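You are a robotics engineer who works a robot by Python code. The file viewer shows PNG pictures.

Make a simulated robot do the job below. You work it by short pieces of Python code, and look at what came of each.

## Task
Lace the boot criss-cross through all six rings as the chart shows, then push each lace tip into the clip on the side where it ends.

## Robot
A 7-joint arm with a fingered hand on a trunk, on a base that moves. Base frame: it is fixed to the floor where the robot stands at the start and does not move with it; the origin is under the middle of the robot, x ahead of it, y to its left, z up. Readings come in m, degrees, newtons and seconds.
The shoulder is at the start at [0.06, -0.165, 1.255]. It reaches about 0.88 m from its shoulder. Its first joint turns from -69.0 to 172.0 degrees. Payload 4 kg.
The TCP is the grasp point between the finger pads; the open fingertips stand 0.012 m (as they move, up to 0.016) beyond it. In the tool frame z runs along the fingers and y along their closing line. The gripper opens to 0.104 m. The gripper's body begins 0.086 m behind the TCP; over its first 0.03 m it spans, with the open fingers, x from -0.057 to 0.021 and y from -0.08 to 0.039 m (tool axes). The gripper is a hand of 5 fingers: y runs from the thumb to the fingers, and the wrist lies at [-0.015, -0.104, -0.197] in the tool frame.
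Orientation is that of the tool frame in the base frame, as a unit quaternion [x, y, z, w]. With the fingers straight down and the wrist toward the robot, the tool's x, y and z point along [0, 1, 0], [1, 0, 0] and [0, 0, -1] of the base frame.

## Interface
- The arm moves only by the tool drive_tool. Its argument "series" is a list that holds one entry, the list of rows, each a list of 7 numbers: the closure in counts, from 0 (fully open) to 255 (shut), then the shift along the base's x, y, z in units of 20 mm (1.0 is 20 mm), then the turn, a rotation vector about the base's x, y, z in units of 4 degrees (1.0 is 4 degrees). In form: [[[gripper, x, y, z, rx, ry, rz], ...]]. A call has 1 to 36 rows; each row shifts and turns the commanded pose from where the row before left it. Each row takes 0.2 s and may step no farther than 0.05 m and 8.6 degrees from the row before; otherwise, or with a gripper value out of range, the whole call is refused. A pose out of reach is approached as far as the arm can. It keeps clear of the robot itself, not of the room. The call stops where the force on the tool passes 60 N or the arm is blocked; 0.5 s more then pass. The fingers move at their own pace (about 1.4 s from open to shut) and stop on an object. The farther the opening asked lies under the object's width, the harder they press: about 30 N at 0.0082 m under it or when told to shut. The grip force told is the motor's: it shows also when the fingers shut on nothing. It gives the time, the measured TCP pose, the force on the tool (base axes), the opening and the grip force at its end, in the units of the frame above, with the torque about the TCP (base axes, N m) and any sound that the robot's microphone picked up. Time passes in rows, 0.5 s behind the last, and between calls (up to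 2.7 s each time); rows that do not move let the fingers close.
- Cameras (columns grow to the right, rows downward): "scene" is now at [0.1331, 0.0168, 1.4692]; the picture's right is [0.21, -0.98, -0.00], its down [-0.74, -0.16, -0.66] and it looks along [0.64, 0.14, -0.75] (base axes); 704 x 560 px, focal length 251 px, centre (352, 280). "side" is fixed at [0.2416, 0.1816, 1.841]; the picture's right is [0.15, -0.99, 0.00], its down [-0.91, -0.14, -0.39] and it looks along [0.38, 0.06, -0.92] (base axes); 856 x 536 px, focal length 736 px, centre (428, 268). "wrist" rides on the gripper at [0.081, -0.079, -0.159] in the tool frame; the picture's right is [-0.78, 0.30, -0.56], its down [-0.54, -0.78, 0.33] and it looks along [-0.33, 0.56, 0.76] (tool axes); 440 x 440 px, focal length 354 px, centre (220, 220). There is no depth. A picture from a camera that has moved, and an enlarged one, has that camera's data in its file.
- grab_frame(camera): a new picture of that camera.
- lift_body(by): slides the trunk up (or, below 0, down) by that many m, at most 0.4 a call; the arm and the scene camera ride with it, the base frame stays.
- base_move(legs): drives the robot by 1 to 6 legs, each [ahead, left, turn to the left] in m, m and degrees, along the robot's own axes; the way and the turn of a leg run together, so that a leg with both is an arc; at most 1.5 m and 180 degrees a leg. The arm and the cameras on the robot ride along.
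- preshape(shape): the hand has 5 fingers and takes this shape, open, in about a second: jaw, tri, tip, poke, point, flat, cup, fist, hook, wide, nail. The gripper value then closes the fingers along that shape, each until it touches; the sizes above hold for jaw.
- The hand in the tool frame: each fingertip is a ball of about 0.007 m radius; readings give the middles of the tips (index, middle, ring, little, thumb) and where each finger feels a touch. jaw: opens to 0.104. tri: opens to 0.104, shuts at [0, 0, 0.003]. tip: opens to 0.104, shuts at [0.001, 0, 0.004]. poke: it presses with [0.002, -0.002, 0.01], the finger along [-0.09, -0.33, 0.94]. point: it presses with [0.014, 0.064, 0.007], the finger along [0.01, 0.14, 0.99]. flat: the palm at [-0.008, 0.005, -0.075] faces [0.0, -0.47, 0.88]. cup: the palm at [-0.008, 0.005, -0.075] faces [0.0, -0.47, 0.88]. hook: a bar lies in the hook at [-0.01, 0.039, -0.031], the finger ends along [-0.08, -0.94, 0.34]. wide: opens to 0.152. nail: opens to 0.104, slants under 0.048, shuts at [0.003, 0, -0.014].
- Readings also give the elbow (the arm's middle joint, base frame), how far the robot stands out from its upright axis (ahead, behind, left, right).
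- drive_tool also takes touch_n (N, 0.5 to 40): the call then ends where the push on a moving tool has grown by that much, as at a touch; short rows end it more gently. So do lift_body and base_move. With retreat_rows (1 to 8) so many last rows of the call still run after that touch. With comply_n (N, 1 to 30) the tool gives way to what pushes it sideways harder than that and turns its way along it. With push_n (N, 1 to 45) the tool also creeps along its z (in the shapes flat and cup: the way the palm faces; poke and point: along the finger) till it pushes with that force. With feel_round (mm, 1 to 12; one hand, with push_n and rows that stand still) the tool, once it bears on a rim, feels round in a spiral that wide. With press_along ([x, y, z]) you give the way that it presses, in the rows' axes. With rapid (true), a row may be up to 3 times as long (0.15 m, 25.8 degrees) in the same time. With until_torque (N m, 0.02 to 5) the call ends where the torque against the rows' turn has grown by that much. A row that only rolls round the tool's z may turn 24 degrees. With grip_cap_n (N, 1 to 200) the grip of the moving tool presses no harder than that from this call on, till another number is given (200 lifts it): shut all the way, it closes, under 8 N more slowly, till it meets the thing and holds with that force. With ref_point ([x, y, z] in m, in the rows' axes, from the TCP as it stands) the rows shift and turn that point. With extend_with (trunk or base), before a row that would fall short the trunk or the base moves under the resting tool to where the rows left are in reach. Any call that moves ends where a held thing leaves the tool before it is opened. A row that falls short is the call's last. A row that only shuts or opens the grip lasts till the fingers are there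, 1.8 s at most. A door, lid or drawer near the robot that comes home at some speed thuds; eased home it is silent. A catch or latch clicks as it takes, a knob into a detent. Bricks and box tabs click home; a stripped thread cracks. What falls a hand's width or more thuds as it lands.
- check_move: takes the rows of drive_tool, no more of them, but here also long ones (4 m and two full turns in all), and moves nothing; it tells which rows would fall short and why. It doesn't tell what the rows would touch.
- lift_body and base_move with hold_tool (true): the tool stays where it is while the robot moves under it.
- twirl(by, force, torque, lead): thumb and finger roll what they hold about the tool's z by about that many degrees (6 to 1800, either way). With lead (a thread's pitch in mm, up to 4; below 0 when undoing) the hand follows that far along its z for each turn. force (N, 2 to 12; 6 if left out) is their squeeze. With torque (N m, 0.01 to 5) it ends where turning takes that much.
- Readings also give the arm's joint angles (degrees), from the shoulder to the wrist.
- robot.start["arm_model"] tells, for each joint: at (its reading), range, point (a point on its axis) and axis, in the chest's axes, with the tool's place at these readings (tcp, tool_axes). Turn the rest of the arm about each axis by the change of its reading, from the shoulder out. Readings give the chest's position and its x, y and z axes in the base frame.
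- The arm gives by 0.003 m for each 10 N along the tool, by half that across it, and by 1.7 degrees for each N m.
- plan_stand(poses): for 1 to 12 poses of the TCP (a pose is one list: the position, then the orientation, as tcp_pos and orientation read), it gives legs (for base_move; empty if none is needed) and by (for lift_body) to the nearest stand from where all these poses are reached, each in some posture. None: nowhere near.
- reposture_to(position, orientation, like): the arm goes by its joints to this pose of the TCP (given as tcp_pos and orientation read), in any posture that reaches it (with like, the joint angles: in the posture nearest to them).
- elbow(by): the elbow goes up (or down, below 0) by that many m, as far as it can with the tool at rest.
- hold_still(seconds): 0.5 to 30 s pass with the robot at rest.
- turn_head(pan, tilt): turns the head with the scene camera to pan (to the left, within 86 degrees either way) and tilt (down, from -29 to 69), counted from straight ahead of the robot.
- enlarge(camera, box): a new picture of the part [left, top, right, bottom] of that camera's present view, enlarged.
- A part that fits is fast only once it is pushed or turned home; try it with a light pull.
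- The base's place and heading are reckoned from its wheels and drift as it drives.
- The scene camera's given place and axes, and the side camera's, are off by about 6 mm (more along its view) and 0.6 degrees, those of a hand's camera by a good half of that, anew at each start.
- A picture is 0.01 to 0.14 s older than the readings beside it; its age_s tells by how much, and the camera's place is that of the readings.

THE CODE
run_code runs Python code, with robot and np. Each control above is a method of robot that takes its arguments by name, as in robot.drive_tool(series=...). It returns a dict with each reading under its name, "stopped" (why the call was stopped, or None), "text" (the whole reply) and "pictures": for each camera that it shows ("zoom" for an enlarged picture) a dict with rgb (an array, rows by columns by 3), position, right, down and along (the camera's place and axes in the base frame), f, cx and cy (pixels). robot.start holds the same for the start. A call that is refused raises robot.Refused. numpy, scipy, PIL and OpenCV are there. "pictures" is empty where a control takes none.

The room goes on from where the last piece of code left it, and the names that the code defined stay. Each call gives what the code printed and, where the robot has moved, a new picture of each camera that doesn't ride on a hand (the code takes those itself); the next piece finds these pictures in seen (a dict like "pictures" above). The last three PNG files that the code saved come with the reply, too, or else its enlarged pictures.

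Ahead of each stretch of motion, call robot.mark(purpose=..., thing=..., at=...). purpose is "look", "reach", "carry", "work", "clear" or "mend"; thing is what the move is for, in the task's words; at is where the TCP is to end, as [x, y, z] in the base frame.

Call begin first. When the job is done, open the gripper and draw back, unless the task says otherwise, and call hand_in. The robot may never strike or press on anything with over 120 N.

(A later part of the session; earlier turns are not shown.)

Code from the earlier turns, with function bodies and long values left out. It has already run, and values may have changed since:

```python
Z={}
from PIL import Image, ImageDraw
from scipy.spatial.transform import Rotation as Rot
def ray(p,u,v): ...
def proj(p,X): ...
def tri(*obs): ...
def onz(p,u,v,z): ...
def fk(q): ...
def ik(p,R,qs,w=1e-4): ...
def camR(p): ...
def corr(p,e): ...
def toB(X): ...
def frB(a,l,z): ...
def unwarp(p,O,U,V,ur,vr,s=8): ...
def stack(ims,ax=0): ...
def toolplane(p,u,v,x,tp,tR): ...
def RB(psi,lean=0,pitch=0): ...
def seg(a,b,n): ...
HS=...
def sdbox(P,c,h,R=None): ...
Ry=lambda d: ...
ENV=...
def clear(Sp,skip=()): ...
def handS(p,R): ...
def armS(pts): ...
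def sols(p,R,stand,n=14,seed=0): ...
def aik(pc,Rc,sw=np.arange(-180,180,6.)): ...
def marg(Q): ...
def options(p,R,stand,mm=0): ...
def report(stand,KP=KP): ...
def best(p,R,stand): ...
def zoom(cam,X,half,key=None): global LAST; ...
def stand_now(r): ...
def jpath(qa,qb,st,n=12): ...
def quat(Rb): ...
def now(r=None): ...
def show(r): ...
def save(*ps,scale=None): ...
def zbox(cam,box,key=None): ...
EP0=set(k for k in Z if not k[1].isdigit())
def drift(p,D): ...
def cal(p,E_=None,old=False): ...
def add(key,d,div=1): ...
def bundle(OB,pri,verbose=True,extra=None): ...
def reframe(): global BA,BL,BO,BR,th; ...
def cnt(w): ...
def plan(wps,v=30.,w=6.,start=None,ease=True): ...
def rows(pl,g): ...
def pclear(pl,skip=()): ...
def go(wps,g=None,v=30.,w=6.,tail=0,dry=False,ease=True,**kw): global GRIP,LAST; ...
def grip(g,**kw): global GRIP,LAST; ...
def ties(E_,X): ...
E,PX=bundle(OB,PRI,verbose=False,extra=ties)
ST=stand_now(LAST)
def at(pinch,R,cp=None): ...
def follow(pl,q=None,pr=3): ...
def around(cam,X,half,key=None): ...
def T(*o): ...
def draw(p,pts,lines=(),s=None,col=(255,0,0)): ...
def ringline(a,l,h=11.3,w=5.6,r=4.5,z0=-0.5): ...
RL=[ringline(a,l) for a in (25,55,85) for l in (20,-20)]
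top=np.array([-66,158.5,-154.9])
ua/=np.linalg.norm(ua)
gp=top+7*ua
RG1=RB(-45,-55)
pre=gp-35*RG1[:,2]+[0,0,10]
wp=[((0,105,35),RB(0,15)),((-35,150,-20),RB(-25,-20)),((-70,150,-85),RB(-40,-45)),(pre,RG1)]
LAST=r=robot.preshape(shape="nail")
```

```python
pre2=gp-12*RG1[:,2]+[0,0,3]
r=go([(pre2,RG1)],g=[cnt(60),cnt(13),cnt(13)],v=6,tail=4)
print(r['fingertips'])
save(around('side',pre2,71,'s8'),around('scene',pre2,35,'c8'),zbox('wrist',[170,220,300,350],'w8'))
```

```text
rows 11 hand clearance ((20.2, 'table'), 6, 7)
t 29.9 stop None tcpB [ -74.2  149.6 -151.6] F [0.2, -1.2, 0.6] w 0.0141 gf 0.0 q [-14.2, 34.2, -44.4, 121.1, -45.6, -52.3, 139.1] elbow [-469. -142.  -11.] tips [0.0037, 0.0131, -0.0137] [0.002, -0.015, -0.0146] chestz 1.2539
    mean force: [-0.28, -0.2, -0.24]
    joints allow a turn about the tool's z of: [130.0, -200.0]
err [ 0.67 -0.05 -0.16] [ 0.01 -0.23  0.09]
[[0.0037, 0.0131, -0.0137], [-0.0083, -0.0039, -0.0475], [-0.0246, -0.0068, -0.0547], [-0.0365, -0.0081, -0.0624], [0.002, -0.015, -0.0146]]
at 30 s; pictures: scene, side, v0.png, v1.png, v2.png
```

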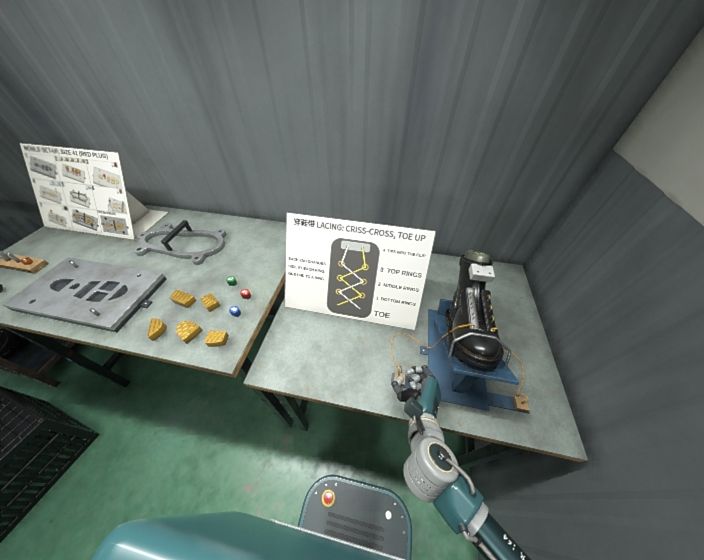

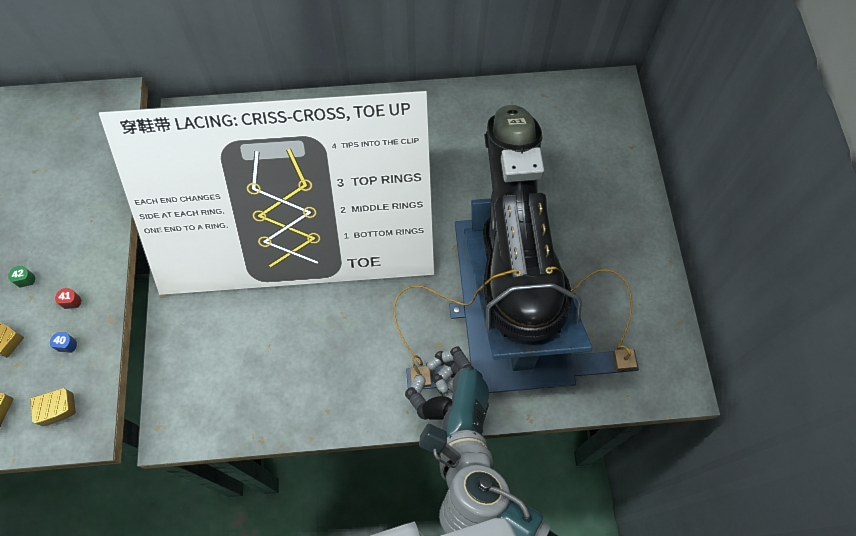

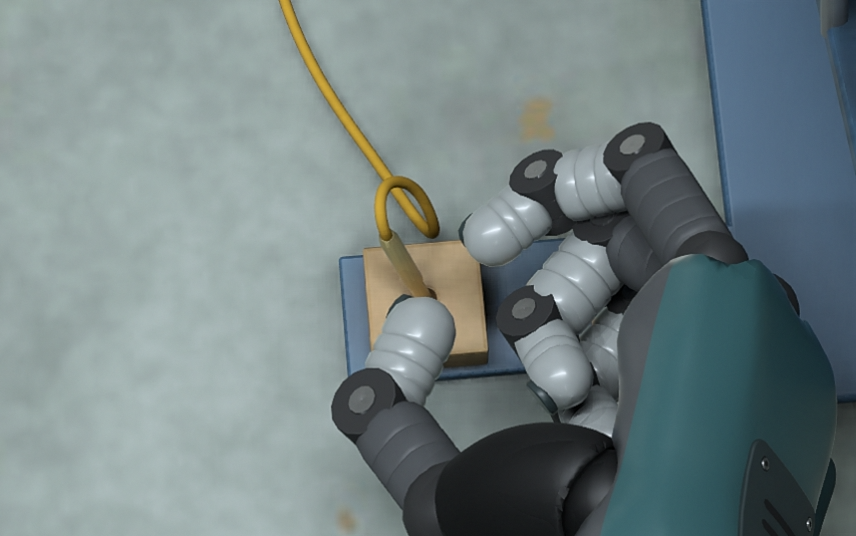

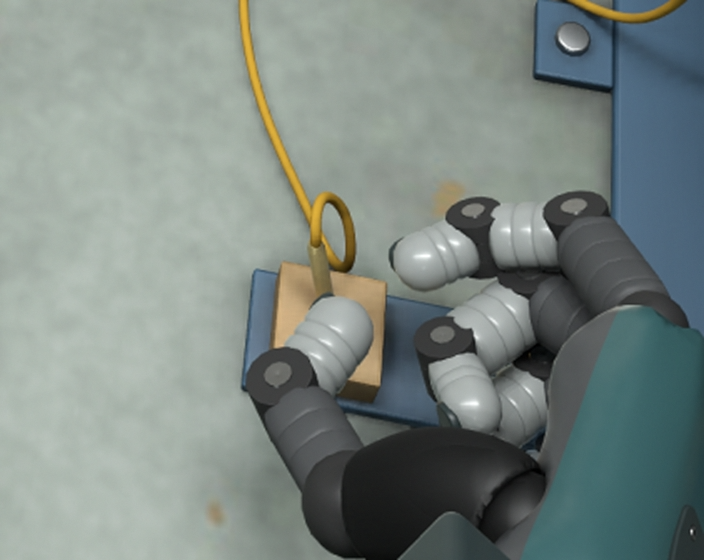

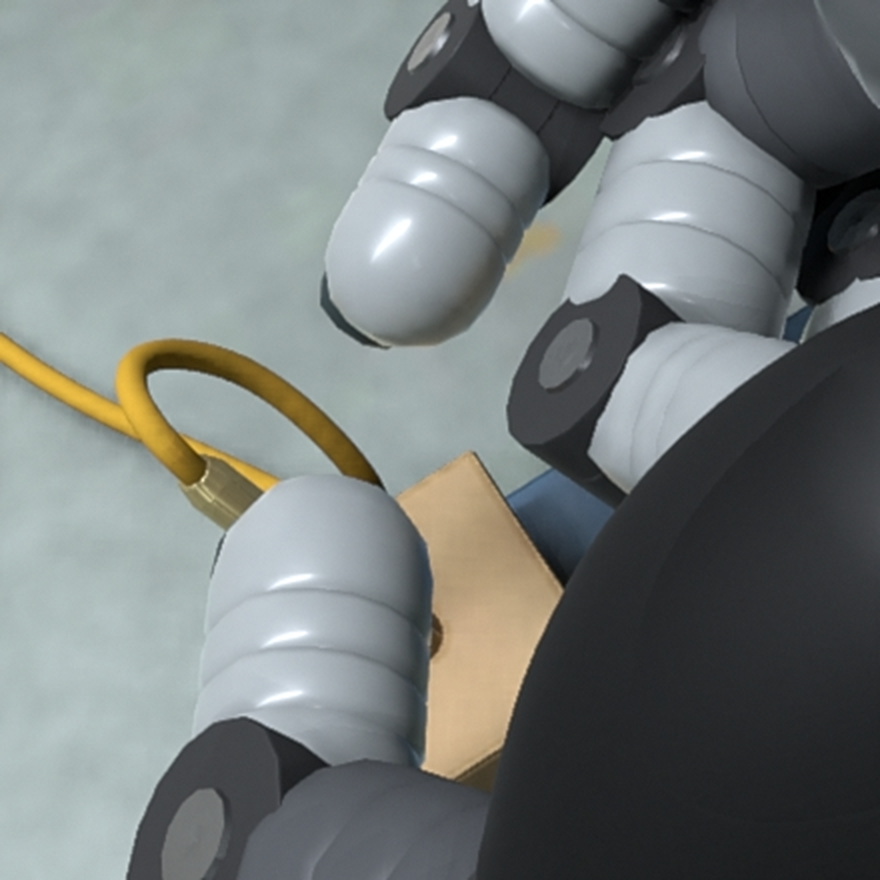

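```python
def toolpt(key,X):
    tp,tR=Z[key]['tool'];return np.round(tR.T@(frB(*X)-tp)*1000,1)
iT=T(('w8',417/2,255/2),('s8',494,235),('c8',419,262));tT=T(('w8',160,585/2),('s8',421,331),('c8',342,330));tp_=T(('w8',197/2,237),('s8',390,239),('c8',317,246))
print(iT,tT,tp_);print(toolpt('w8',iT[0]),toolpt('w8',tT[0]),toolpt('w8',tp_[0]))
for n,o in dict(iDIP=(('w8',430/2,42/2),('s8',537,169),('c8',477,209)),iPIP=(('s8',632,145),('c8',573,206)),tIP=(('w8',193/2,833/2),('s8',361,399),('c8',277,374)),mDIP=(('w8',566/2,355/2),('s8',524,309),('c8',441,334)),inail=(('w8',345/2,320/2),('s8',463,232),('c8',392,258))).items():
    X,e=T(*o);print(n,toolpt('w8',X),e)
print(T(('w7',252/2,443/2),('s7',350,221),('c7',277,228)),T(('w7',347/2,511/2),('s7',378,269),('c7',288,286)))
```

```text
(array([ -71.2,  133.6, -140.6]), [0.0009, 0.0003, 0.0006]) (array([ -92.6,  152.4, -140. ]), [0.0003, 0.0003, 0.0005]) (array([ -65.5,  157.8, -157.1]), [0.0001, 0.0001, 0.0002])
[  3.8  13.4 -13.9] [  3.3 -15.  -15.7] [ 2.3  0.3 12.9]
iDIP [ 10.3  30.6 -17. ] [0.0003, 0.0005, 0.0007]
iPIP [ 13.6  44.9 -38.2] [0.0001, 0.0001]
tIP [  9.4 -37.2 -21.2] [0.0002, 0.0003, 0.0001]
mDIP [ -1.6   3.2 -31.1] [0.0004, 0.0002, 0.0003]
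inail [ 3.2 10.2 -5.6] [0.0002, 0.0006, 0.0005]
(array([ -65.2,  157.5, -157.8]), [0.0009, 0.0005, 0.0005]) (array([ -73.9,  149.8, -182.9]), [0.001, 0.0008, 0.0003])
at 30 s; pictures: none, as the robot has not moved
```

```python
print(T(('s8',400,182),('c8',331,198),('w8',175/2,350/2)),T(('s8',432,222),('c8',349,245)))
HS_TIP=HS.copy()
COMMON=seg([-9,31,-31,10],[-9,4,-31,9],3)+seg([-27,27,-36,10],[-26,2,-36,9],3)+seg([-47,29,-36,10],[-42,7,-36,9],3)+seg([-48,28,-36,10],[-45,5,-75,13],4)+[[-2,-5,-85,25],[-32,-5,-85,25],[-5,-30,-105,28],[-28,-30,-105,28],[-15,-55,-130,42],[-15,-71,-153,45],[-15,-104,-197,55],[81,-79,-159,22],[88,-92,-177,25],[45,-80,-160,20]]
HS_NAIL=np.array(seg([3,20,-15.5,7],[3,30,-17.5,8],2)+seg([3,30,-17.5,8],[5,44,-38,9.5],4)+seg([5,44,-38,9.5],[10,18,-72,12],5)+seg([1,-24,-17,8],[0,-37,-21,10],2)+seg([0,-37,-21,10],[0,-48,-50,11],4)+seg([0,-48,-50,13],[0,-40,-90,18],4)+COMMON)
HS_TIP=np.array(seg([1,19,-9,8],[3,28,-33,9.5],4)+seg([3,28,-33,9.5],[10,15,-72,12],5)+seg([0,-21,-17,10],[0,-34,-45,11],4)+seg([0,-34,-45,13],[0,-40,-90,18],4)+COMMON)
HS=HS_NAIL
ENV['arms']=(np.array([-74,0,-198.5]),np.array([16,171,2.5]),None);ENV['base']=(np.array([60,0,-198.5]),np.array([163,75,2.5]),None)
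ENV['table']=(np.array([145,590,-217]),np.array([309,865,16]),None)
top=np.array([-65.5,157.8,-157.3]);ua=np.array([-8.5,-7.8,-25.7]);ua/=np.linalg.norm(ua)
RG1=RB(-52,-45);CP=np.array([3.3,-0.9,-13.6])
gp=top+6.5*ua
print(RG1.T@ua)
pt,_=at(gp,RG1)
r=go([(pt-13*RG1[:,2]+[0,0,0],RG1),(pt,RG1)],v=6,w=4,tail=1)
save(around('side',gp,71,'s9'),around('scene',gp,35,'c9'),zbox('wrist',[190,240,300,350],'w9'))
```

```text
(array([ -51.3,  154.6, -158.8]), [0.0004, 0.0005, 0.0002]) (array([ -58.8,  147.9, -168.7]), [0.0006, 0.0006])
[-0.9338  0.0324  0.3564]
rows 8 hand clearance ((2.4, 'arms'), 6, 7)
t 31.8 stop None tcpB [ -60.   159.9 -175.4] F [-0.3, -0.2, 0.1] w 0.0141 gf 0.2 q [-9.6, 24.9, -45.8, 117.5, -40.4, -66.4, 127.6] elbow [-454.  -91.  -39.] tips [0.0037, 0.0131, -0.0137] [0.002, -0.015, -0.0146] chestz 1.2551
    joints allow a turn about the tool's z of: [90.0, -200.0]
err [ 1.16  0.16 -0.27] [ 0.05  0.2  -0.01]
at 32 s; pictures: scene, side, v0.png, v1.png, v2.png
```

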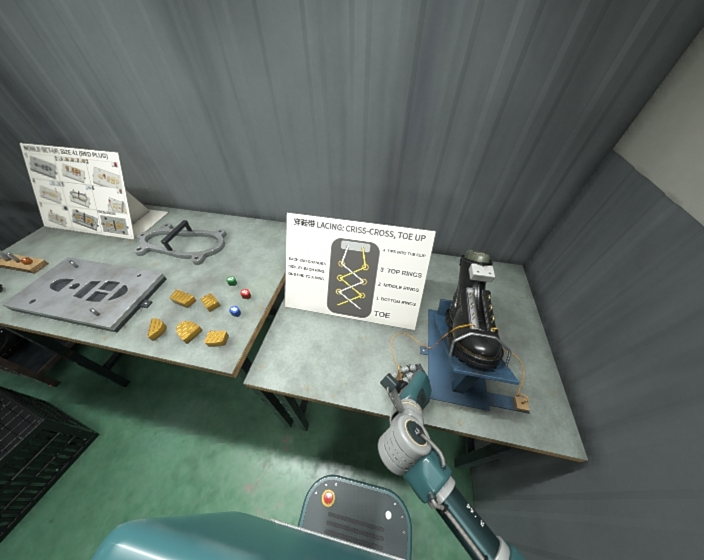

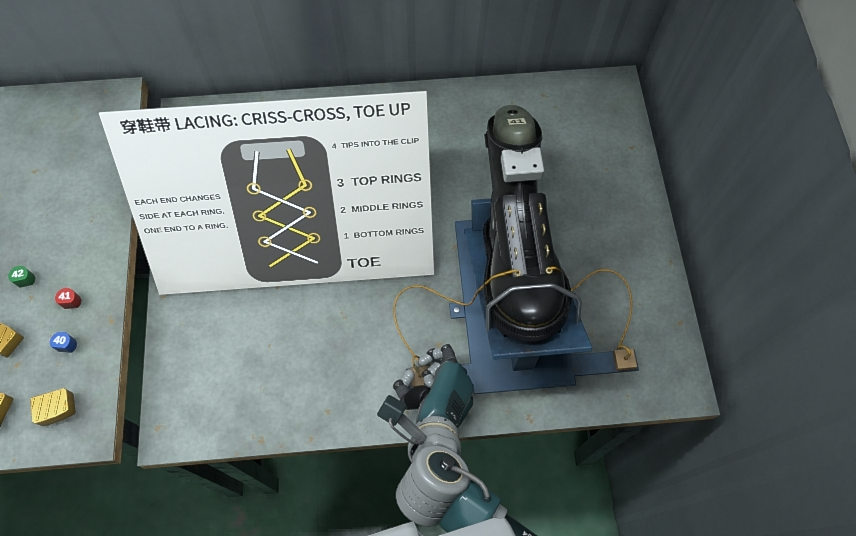

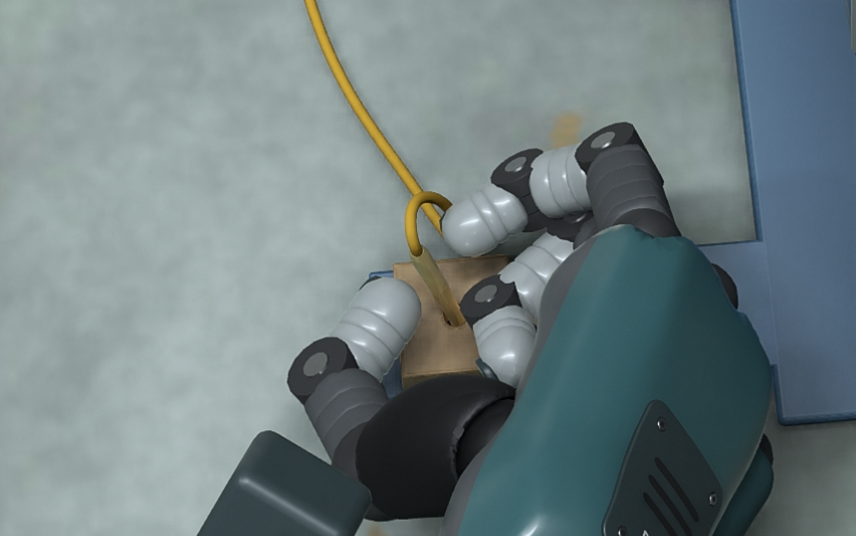

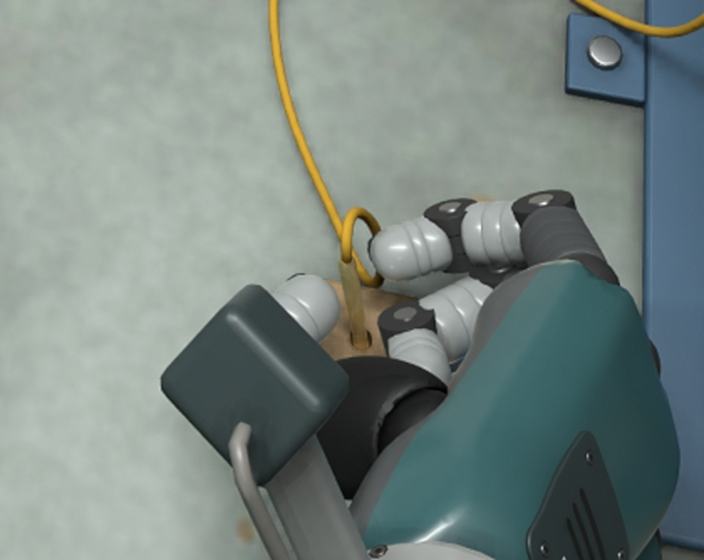

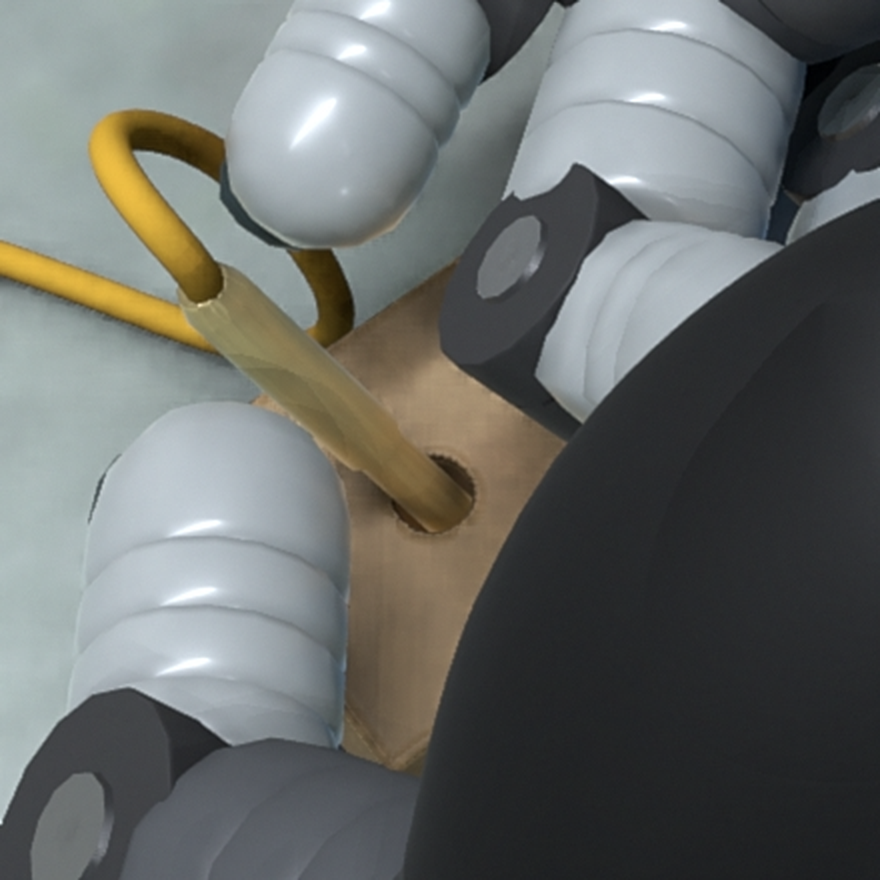

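```python
iT=T(('w9',166,72.5),('s9',472,226),('c9',398,252));tT=T(('w9',108,265),('s9',386,310),('c9',307,307));tp_=T(('w9',101.5,144.5),('s9',417,255),('c9',347,261));hl=T(('w9',217,247),('s9',455,317),('c9',360,341))
print(iT,tT,tp_,hl)
a_=toolpt('w9',tp_[0]);b_=toolpt('w9',hl[0]);m_=(toolpt('w9',iT[0])+toolpt('w9',tT[0]))/2
u_=(b_-a_)/np.linalg.norm(b_-a_);s_=(m_-a_)@u_;print(m_,a_,u_,'along',s_,'aglet-mid',a_+s_*u_-m_)
```

```text
(array([ -58.8,  145. , -160.7]), [0.0001, 0.0001, 0.0001]) (array([ -77.7,  166.9, -159.6]), [0.0004, 0.0001, 0.0004]) (array([ -66.5,  158.8, -153.8]), [0.0007, 0.0003, 0.0005]) (array([ -75. ,  150.6, -181.3]), [0.0005, 0.0001, 0.0005])
[  4.45  -1.95 -17.15] [ 11.1  -3.2 -19.4] [-0.9262  0.0435  0.3745] along 7.056241693339333 aglet-mid [ 0.1144 -0.9433  0.3925]
at 32 s; pictures: none, as the robot has not moved
```

```python
r=grip(255,grip_cap_n=4)
save(around('side',gp,71,'s10'),zbox('wrist',[190,240,300,350],'w10'))
```

```text
t 33.1 stop None tcpB [ -60.   160.  -175.2] F [0.0, 0.9, 0.5] w 0.0022 gf 3.3 q [-9.6, 24.9, -45.8, 117.5, -40.4, -66.5, 127.6] elbow [-454.  -91.  -39.] tips [0.0042, 0.0058, -0.0138] [0.0033, -0.01, -0.0155] chestz 1.2551
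    mean force: [-0.15, 0.24, 0.21]
    touch: [[0.004, 0.0015, -0.0132], -, -, -, [0.0039, -0.004, -0.014]]
    joints allow a turn about the tool's z of: [90.0, -200.0]
at 33 s; pictures: scene, side, v0.png, v1.png
```

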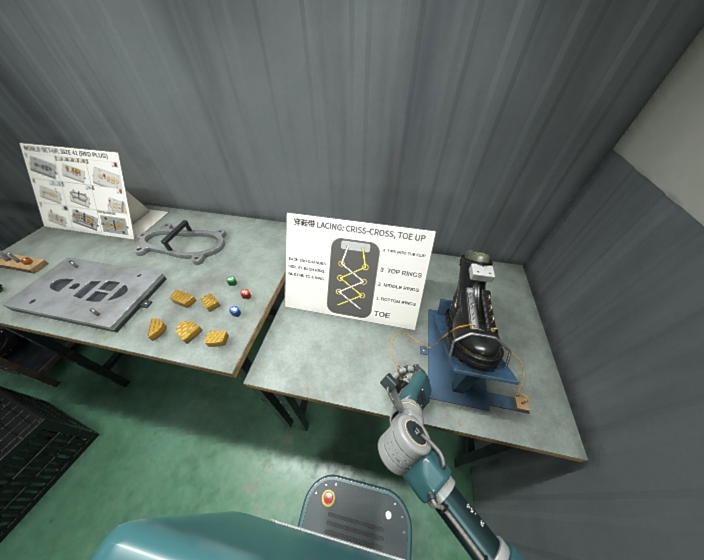

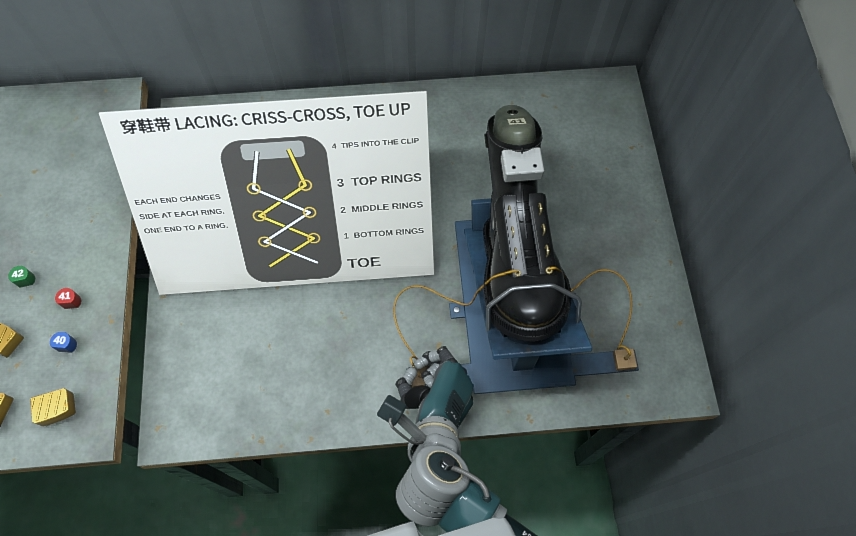

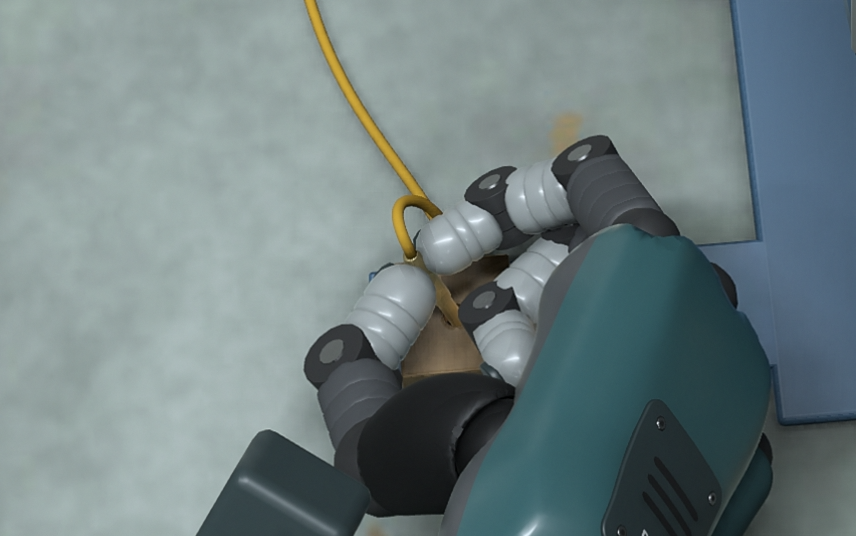

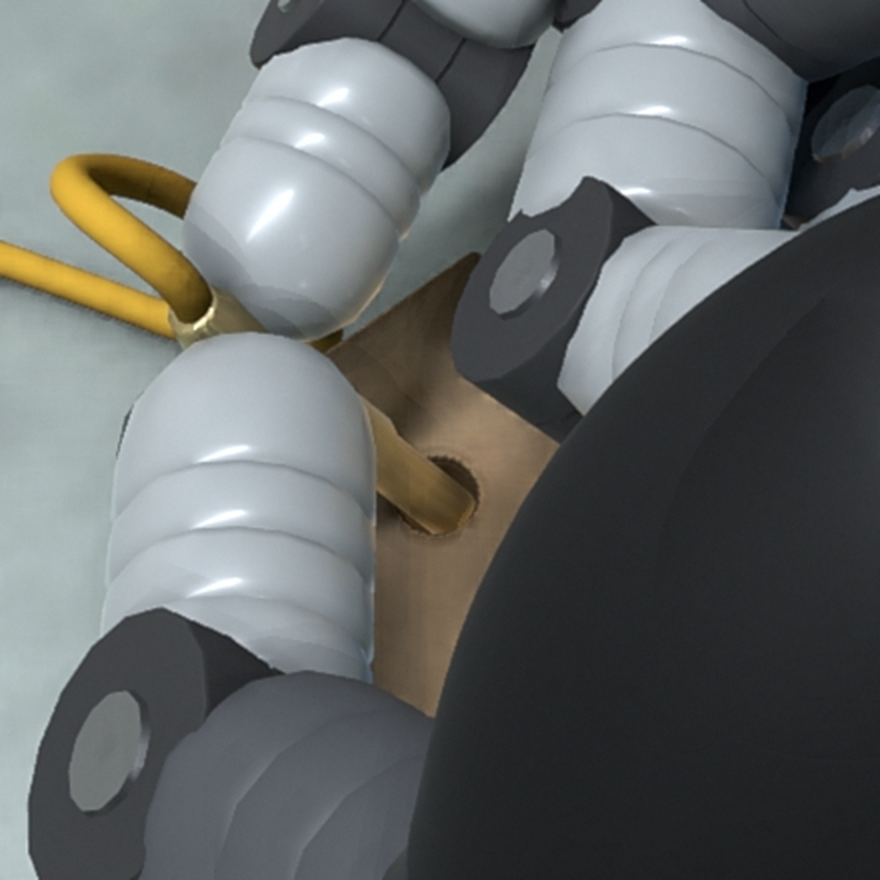

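```python
p,R=now()
robot.mark(purpose="carry",thing="left lace tip to the right bottom ring",at=[float(x) for x in frB(12,45,30)])
r=go([(p-10*ua,R),(p-14*ua+[0,0,22],R)],v=7,tail=1)
save(around('side',p+[0,0,35],71,'s11'),zbox('wrist',[190,240,300,350],'w11'),around('scene',p+[0,0,35],35,'c11'))
```

```text
rows 8 hand clearance ((4.9, 'arms'), 0, 7)
t 35.5 stop None tcpB [ -56.3  163.5 -140.7] F [0.2, -0.9, -0.1] w 0.0 gf 2.3 q [-8.2, 24.5, -45.5, 122.5, -37.8, -71.0, 123.1] elbow [-441.  -90.  -42.] tips [0.0037, 0.0059, -0.0136] [0.003, -0.0092, -0.0144] chestz 1.2557
    touch: [[0.0029, 0.0005, -0.0116], -, -, -, [0.0038, -0.0037, -0.0107]]
    joints allow a turn about the tool's z of: [80.0, -190.0]
err [-0.55 -0.37 -0.27] [-0. -0. -0.]
at 36 s; pictures: scene, side, v0.png, v1.png, v2.png
```

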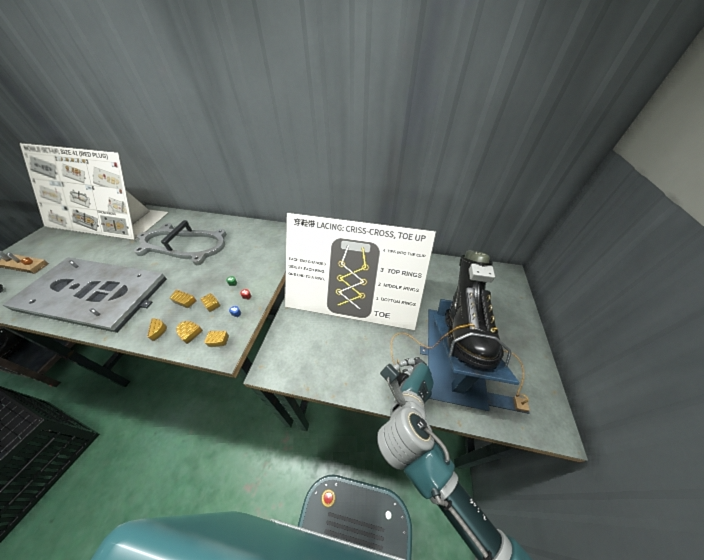

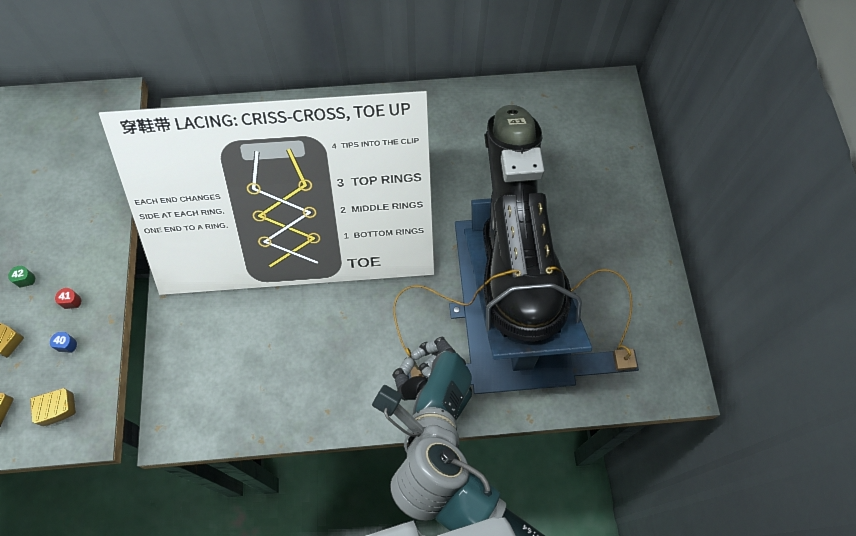

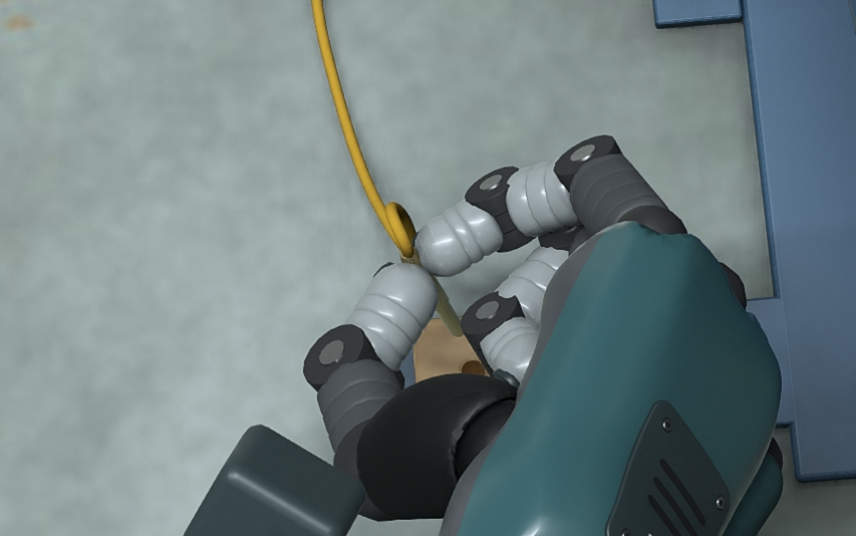

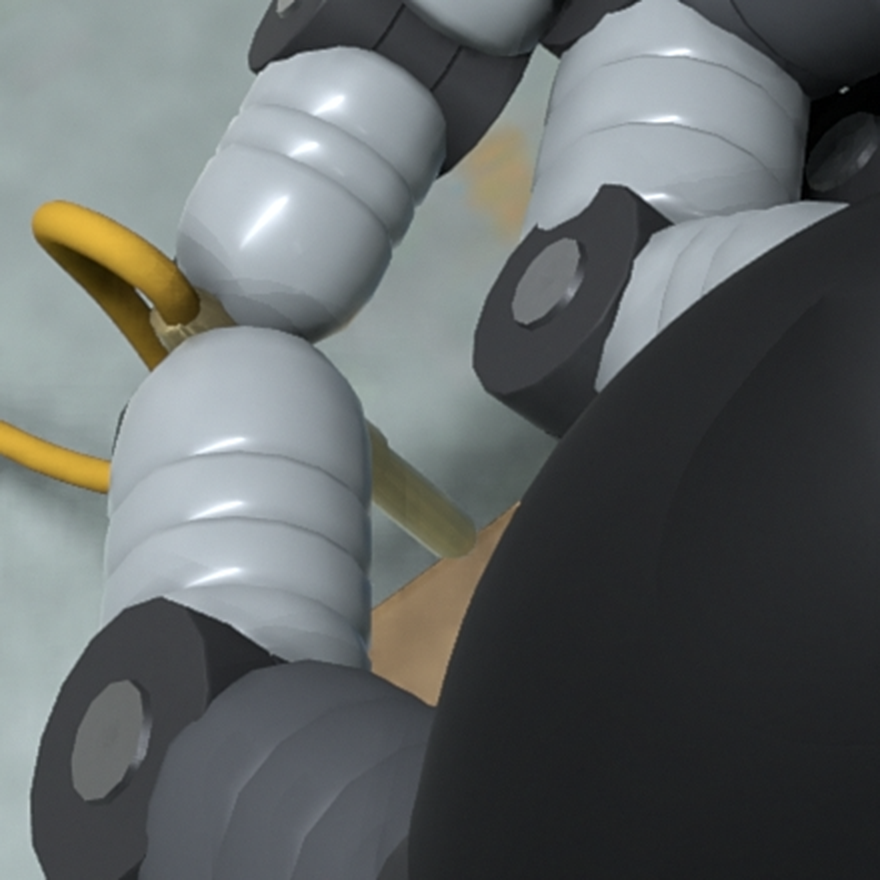

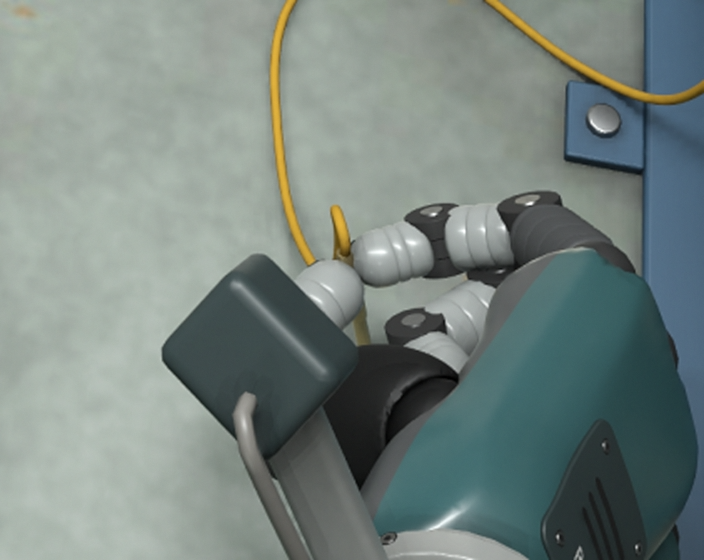

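```python
LAST=r=robot.hold_still(seconds=1.5);show(r)
save(around('side',p+[0,0,35],71,'s12'),zbox('wrist',[190,240,300,350],'w12'))
```

```text
t 37.0 stop None tcpB [ -56.4  163.7 -140.6] F [0.5, -0.6, 0.4] w 0.0 gf 2.9 q [-8.2, 24.5, -45.5, 122.5, -37.8, -70.9, 123.1] elbow [-443.  -89.  -41.] tips [0.0037, 0.0059, -0.0136] [0.003, -0.0092, -0.0144] chestz 1.2557
    mean force: [0.01, 0.13, -0.05]
    touch: [[0.0032, 0.0, -0.0106], -, -, -, [0.0039, -0.0042, -0.0117]]
at 37 s; pictures: scene, side, v0.png, v1.png
```

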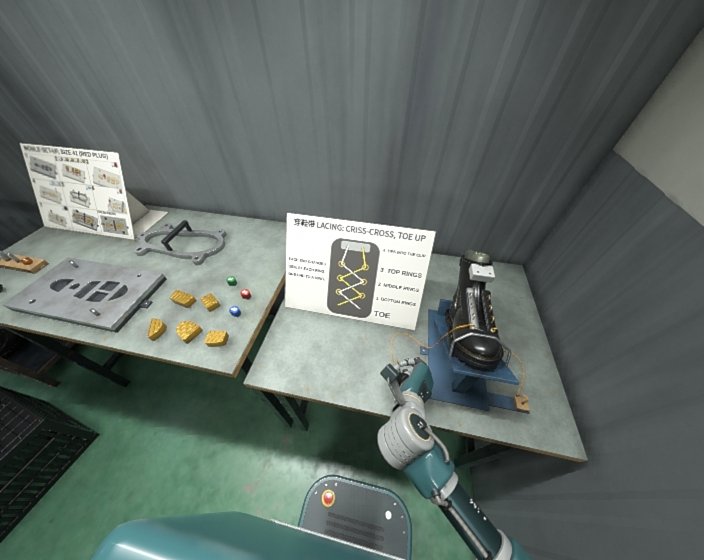

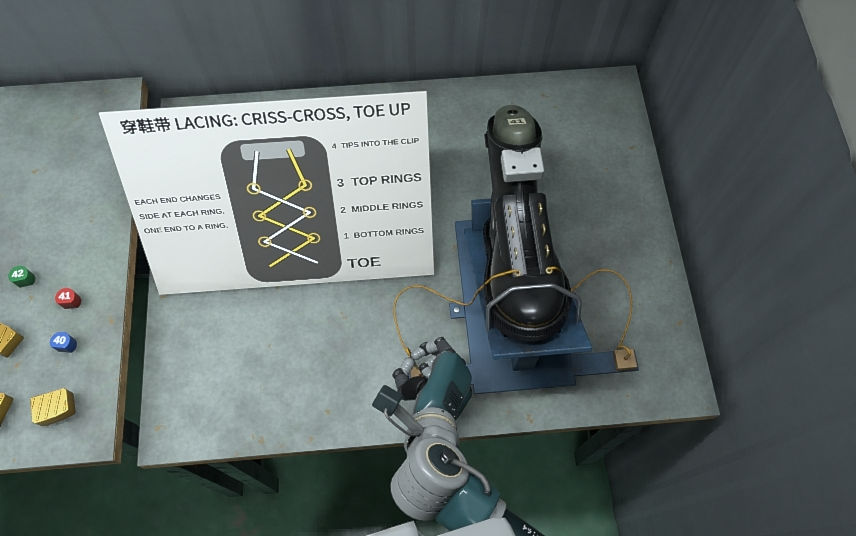

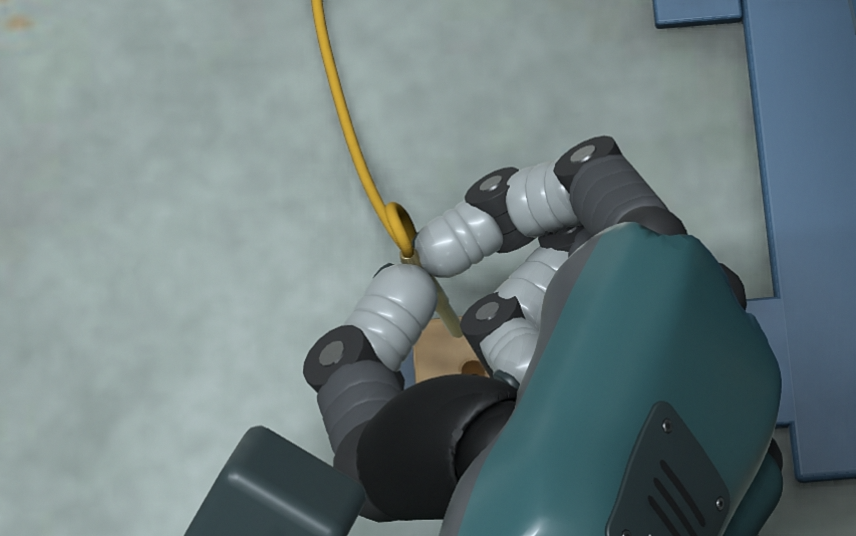

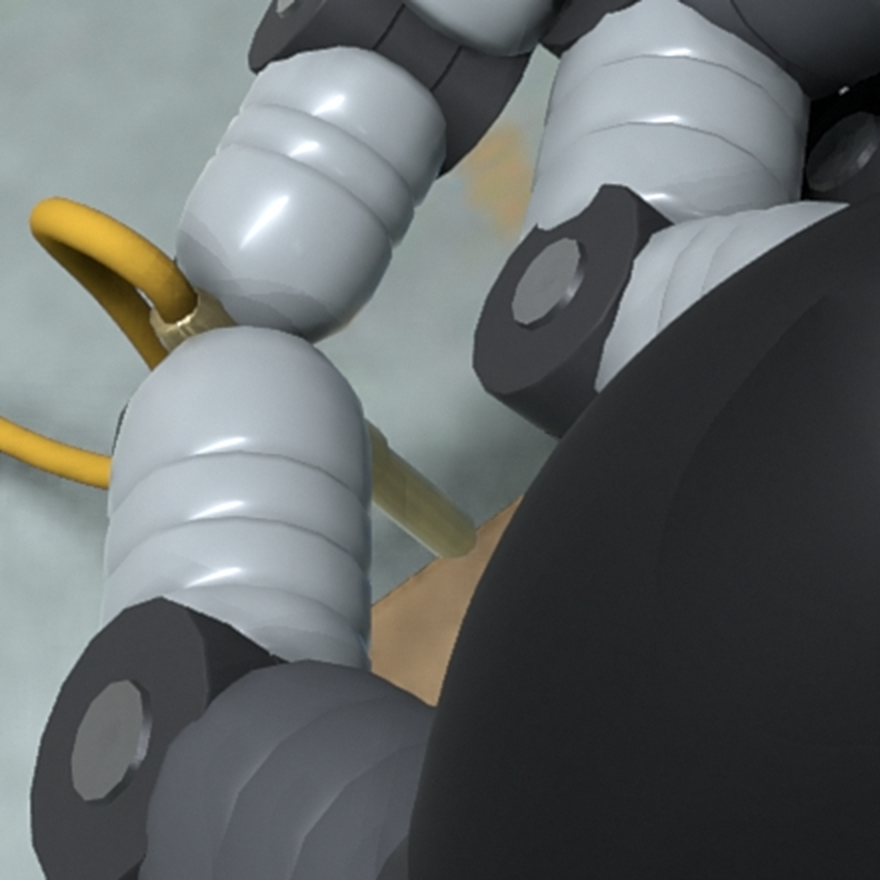

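```python
def wray(key,u,v):
    "ray of a wrist pixel (shown 880 px) in the tool frame, mm"
    tp,tR=Z[key]['tool'];o,d=ray(cal(Z[key]),u/2,v/2);return tR.T@(o-tp)*1000,tR.T@d
e_=T(('w12',230,270),('s12',456,331));t_=T(('w12',93.5,158),('s12',409,257));iT=T(('w12',283/2,232/2),('s12',446,244));tT=T(('w12',243/2,452/2),('s12',402,298))
print(e_,t_,iT,tT)
for x in (e_,t_,iT,tT):print(toolpt('w12',x[0]))
for u,v in ((460,540),(187,316),(283,232),(243,452)):
    o,d=wray('w12',u,v);print([np.round(o+d*(y-o[1])/d[1],1).tolist() for y in (-3,-2,-1,0)])
```

```text
(array([ -72.7,  153.9, -151. ]), [0.0004, 0.0004]) (array([ -61.7,  163.8, -123. ]), [0.0, 0.0]) (array([ -58.5,  154.9, -126.6]), [0.0002, 0.0002]) (array([ -70.8,  166. , -124.7]), [0.0001, 0.0001])
[-20.7  -2.3  -6. ]
[  9.5  -3.4 -15.4]
[  4.9   5.6 -15. ]
[  4.2 -10.8 -18.3]
[[-20.0, -3.0, -7.6], [-21.4, -2.0, -5.5], [-22.8, -1.0, -3.4], [-24.2, 0.0, -1.4]]
[[9.1, -3.0, -14.7], [8.1, -2.0, -12.7], [7.1, -1.0, -10.7], [6.1, 0.0, -8.7]]
[[12.9, -3.0, -30.4], [11.9, -2.0, -28.6], [11.0, -1.0, -26.8], [10.0, 0.0, -25.1]]
[[-4.9, -3.0, -1.7], [-6.1, -2.0, 0.5], [-7.3, -1.0, 2.6], [-8.5, 0.0, 4.7]]
at 37 s; pictures: none, as the robot has not moved
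```

```python
def sdcaps(P,A,B):
    AB=B-A;t=np.clip(((P[:,None]-A)*AB).sum(-1)/(AB*AB).sum(-1),0,1)
    return np.linalg.norm(P[:,None]-(A+t[...,None]*AB),axis=-1)
RA_=np.array([x for L in RL for x in L[:-1]],float);RB_=np.array([x for L in RL for x in L[1:]],float)
for k in ('ringsL','ringsR','boot'): ENV.pop(k,None)
ENV['flapL']=(np.array([48,17,-5.7]),np.array([54,8.5,5]),None);ENV['flapR']=(np.array([48,-17,-5.7]),np.array([54,8.5,5]),None)
ENV['boot']=(np.array([45,0,-52]),np.array([65,38,43]),None)
ENV['ramp']=(np.array([101,0,0]),np.array([6,25,6]),None)
ENV['toe']=(np.array([-45,0,-25]),np.array([35,55,25]),None);ENV['bar']=(np.array([-21,0,1]),np.array([3,31,3]),None)
ENV['clip']=(np.array([134,0,36.7]),np.array([17,24.7,10.5]),None)
def clear(Sp,skip=()):
    o={k:(sdbox(Sp[:,:3],*v)-Sp[:,3]).min() for k,v in ENV.items() if k not in skip}
    o['rings']=(sdcaps(Sp[:,:3],RA_,RB_).min(1)-Sp[:,3]-1.1).min()
    k=min(o,key=o.get);return round(float(o[k]),1),k
HS_NAIL=np.vstack([HS_NAIL,[[3.7,6,-13.7,6.6],[3.5,13,-14.6,6.8],[3,-9.3,-14.5,7.2],[2,-17,-15.8,7.6]]]);HS=HS_NAIL
def axis_pose(P,head,slope,cp,ut,pitch=0):
    "tool pose that puts the pinch cp at P with the rod (tool direction ut) on this heading, sloping down; closing line level but for pitch"
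    d=np.array([np.cos(np.radians(head))*np.cos(np.radians(slope)),np.sin(np.radians(head))*np.cos(np.radians(slope)),-np.sin(np.radians(slope))])
    h=np.cross(d,[0,0,1.]);h/=np.linalg.norm(h);h*=np.sign(ut[0])
    h=Rot.from_rotvec(d*np.radians(pitch)*-np.sign(ut[0])).apply(h)
    yt=np.array([0,1.,0]);yt=yt-ut*(ut@yt);yt/=np.linalg.norm(yt)
    R=np.array([d,h,np.cross(d,h)]).T@np.array([ut,yt,np.cross(ut,yt)])
    return np.array(P,float)-R@cp,R
def dirv(head,slope): return np.array([np.cos(np.radians(head))*np.cos(np.radians(slope)),np.sin(np.radians(head))*np.cos(np.radians(slope)),-np.sin(np.radians(slope))])
CP=np.array([3.5,-2,-11.2]);UT=np.array([-25.2,0.3,7.0]);UT/=np.linalg.norm(UT)
print(axis_pose([0,0,0],-90,0,CP,UT,20)[1],RB(0,15.5,20))
Cr=np.array([25,-20,5.3])
for s,hd,sl in [(36,-70,22),(28,-70,22),(22,-73,18),(16,-79,12),(10,-85,6),(9,-88,4)]:
    P=Cr-s*dirv(hd,sl);pp,RR=axis_pose(P,hd,sl,CP,UT);print(s,np.round(P,1),clear(handS(pp,RR)))
hov=axis_pose(Cr-36*dirv(-70,22)+[0,0,5],-70,22,CP,UT)
wp=[at((-45,160,-60),RB(-42,-38)),at((-12,135,15),RB(-18,-18)),at((5,80,38),RB(8,-6)),at((11,35,32),hov[1]),hov]
pl=go(wp,v=22,w=6,dry=True);follow(pl)
```

```text
[[ 0.1019  0.9396  0.3267]
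 [ 0.9635 -0.0115 -0.2676]
 [-0.2477  0.342  -0.9065]] [[ 0.0914  0.9397  0.3296]
 [ 0.9636  0.     -0.2672]
 [-0.2511  0.342  -0.9055]]
36 [13.6 11.4 18.8] (3.8, 'rings')
28 [16.1  4.4 15.8] (4.5, 'rings')
22 [18.9  0.  12.1] (4.9, 'rings')
16 [22.  -4.6  8.6] (5.7, 'flapR')
10 [ 24.1 -10.1   6.3] (1.6, 'rings')
9 [ 24.7 -11.    5.9] (1.0, 'rings')
rows 18 hand clearance ((8.5, 'rings'), 17, 18)
every row is in reach

0 [ -54.  164. -130.] [ -7.  25. -45. 124. -35. -72. 119.] m 20 el [-439.  -92.  -42.] (110.2, 'plate')
3 [-41. 162. -71.] [  2.  27. -42. 133. -18. -82. 103.] m 11 el [-389. -107.  -35.] (107.8, 'wall')
6 [-23. 150. -22.] [ 16.  30. -39. 135.   3. -93.  85.] m 9 el [-316. -123.  -12.] (92.1, 'wall')
9 [ -7. 128.   9.] [ 27.  34. -35. 133.  21. -97.  69.] m 11 el [-269. -143.   22.] (71.6, 'wall')
12 [ 4. 93. 25.] [ 30.  40. -30. 130.  36. -93.  49.] m 14 el [-264. -174.   51.] (40.5, 'wall')
15 [13. 36. 21.] [ 26.  48. -21. 123.  53. -82.  24.] m 21 el [-296. -213.   74.] (1.5, 'wall')
17 [16. 10. 12.] [ 23.  52. -19. 120.  57. -78.  20.] m 24 el [-312. -227.   83.] (-12.6, 'wall')
at 37 s; pictures: scene, side
```

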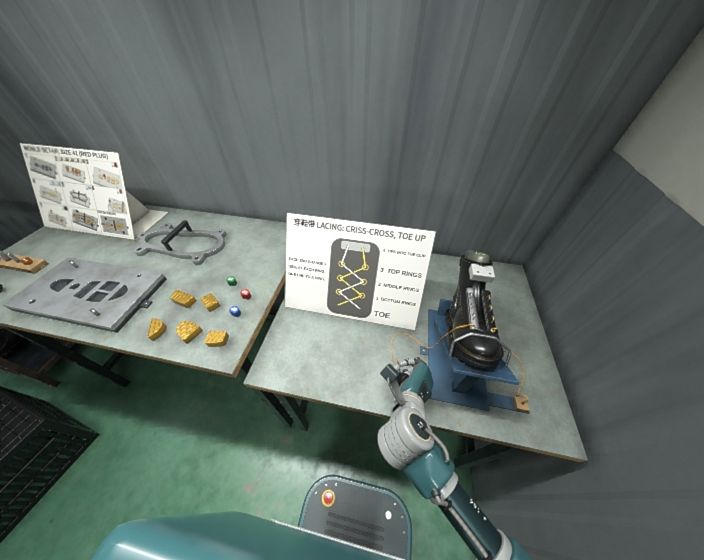

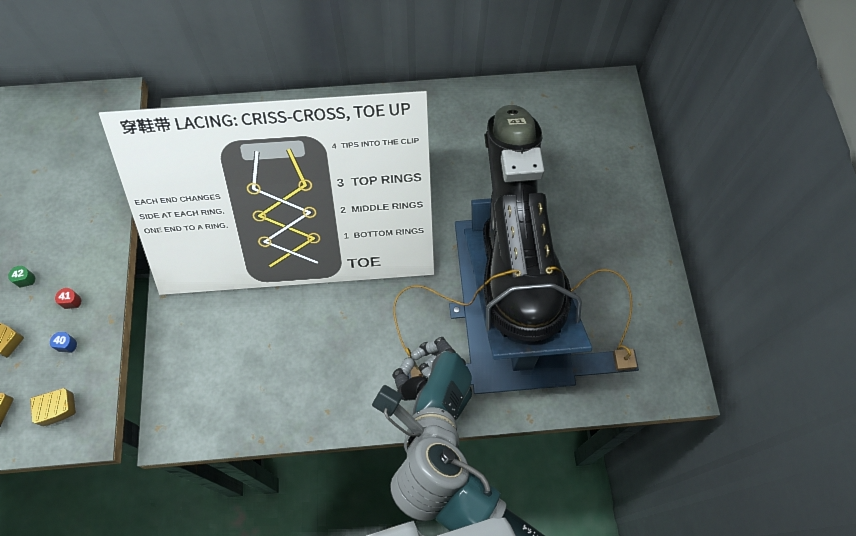

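```python
def fkB(q):
    a,l,z,h=ST;Rh=Rot.from_euler('z',h,degrees=True).as_matrix();c=np.array([a,l,z])
    p,R,pts,_=fk(np.array(q,float));return Rh@p*1000+c,Rh@R,pts@Rh.T*1000+c
def follow2(pl,q,Wt=np.ones(7),lim=1.,pen=30,pr=None,sub=1):
    q=np.array(q,float);a,l,z,h=ST;Rh=Rot.from_euler('z',h,degrees=True).as_matrix();c=np.array([a,l,z]);out=[]
    for i,(p,R) in enumerate(zip(pl[0],pl[1])):
        Q,El,w=aik(Rh.T@(p-c)/1000,Rh.T@R,np.arange(-180,180,.5))
        if len(Q)==0: print(i,'out of reach');continue
        m=marg(Q);cost=(Wt*(Q-q)**2).sum(1)+pen*np.maximum(0,lim-m)**2
        j=cost.argmin();q=Q[j];el=Rh@El[j]*1000+c;out.append(np.r_[q,el,m[j]])
        if pr and (i%pr==0 or i==len(pl[0])-1): print(i,np.round(p),np.round(q),'m',round(m[j]),'el',np.round(el),clear(armS(fkB(q)[2])))
    return np.array(out)
qa=[-24.1,11.8,-32.7,118.2,-54.1,-56.4,126.9];qb=[46.8,37.1,-57.9,130.9,7.5,-113.9,25.0];qc=[-17.0,37.7,-43.0,126.8,-43.8,-54.2,137.9]
qd=[-14.2,34.2,-44.4,121.1,-45.6,-52.3,139.1];qe=[-9.6,24.9,-45.8,117.5,-40.4,-66.4,127.6];qz=[-29.7,20.6,-31.2,130.4,-47.6,-56.6,122.7]
pa,Ra_,_=fkB(qa);c0=np.array([1.45,-1.25,4.5])
m1=plan([(pa+[0,0,32],Ra_),at((-55,148,-70),RB(-50,-42),c0),at((-18,125,10),RB(-20,-12),c0),at((2,85,38),RB(5,18),c0),fkB(qb)[:2]],22,6,start=(pa,Ra_))
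m2=plan([((0,105,35),RB(0,15)),((-35,150,-20),RB(-25,-20)),((-70,150,-85),RB(-40,-45)),fkB(qc)[:2]],28,7.5,start=fkB(qb)[:2])
m3=plan([fkB(qe)[:2]],6,4,start=fkB(qd)[:2]);m0=plan([fkB(qa)[:2]],6,4,start=fkB(qz)[:2])
for m,s,e in ((m0,qz,qa),(m1,qa,qb),(m2,qb,qc),(m3,qd,qe)):
    print(np.round(follow2(m,s)[-1]),'real',e,np.round(fkB(e)[2][3]))
```

```text
[ -24.   12.  -33.  118.  -54.  -57.  127. -533.  -23.  -41.   26.] real [-24.1, 11.8, -32.7, 118.2, -54.1, -56.4, 126.9] [-534.  -21.  -40.]
[  51.   39.  -62.  131.   10. -113.   29. -196. -165.  105.    2.] real [46.8, 37.1, -57.9, 130.9, 7.5, -113.9, 25.0] [-202. -157.   88.]
[ -15.   39.  -46.  127.  -44.  -56.  140. -471. -167.    6.   17.] real [-17.0, 37.7, -43.0, 126.8, -43.8, -54.2, 137.9] [-482. -160.    3.]
[  -9.   25.  -46.  118.  -40.  -67.  128. -450.  -95.  -40.   26.] real [-9.6, 24.9, -45.8, 117.5, -40.4, -66.4, 127.6] [-452.  -93.  -40.]
at 37 s; pictures: none, as the robot has not moved
```

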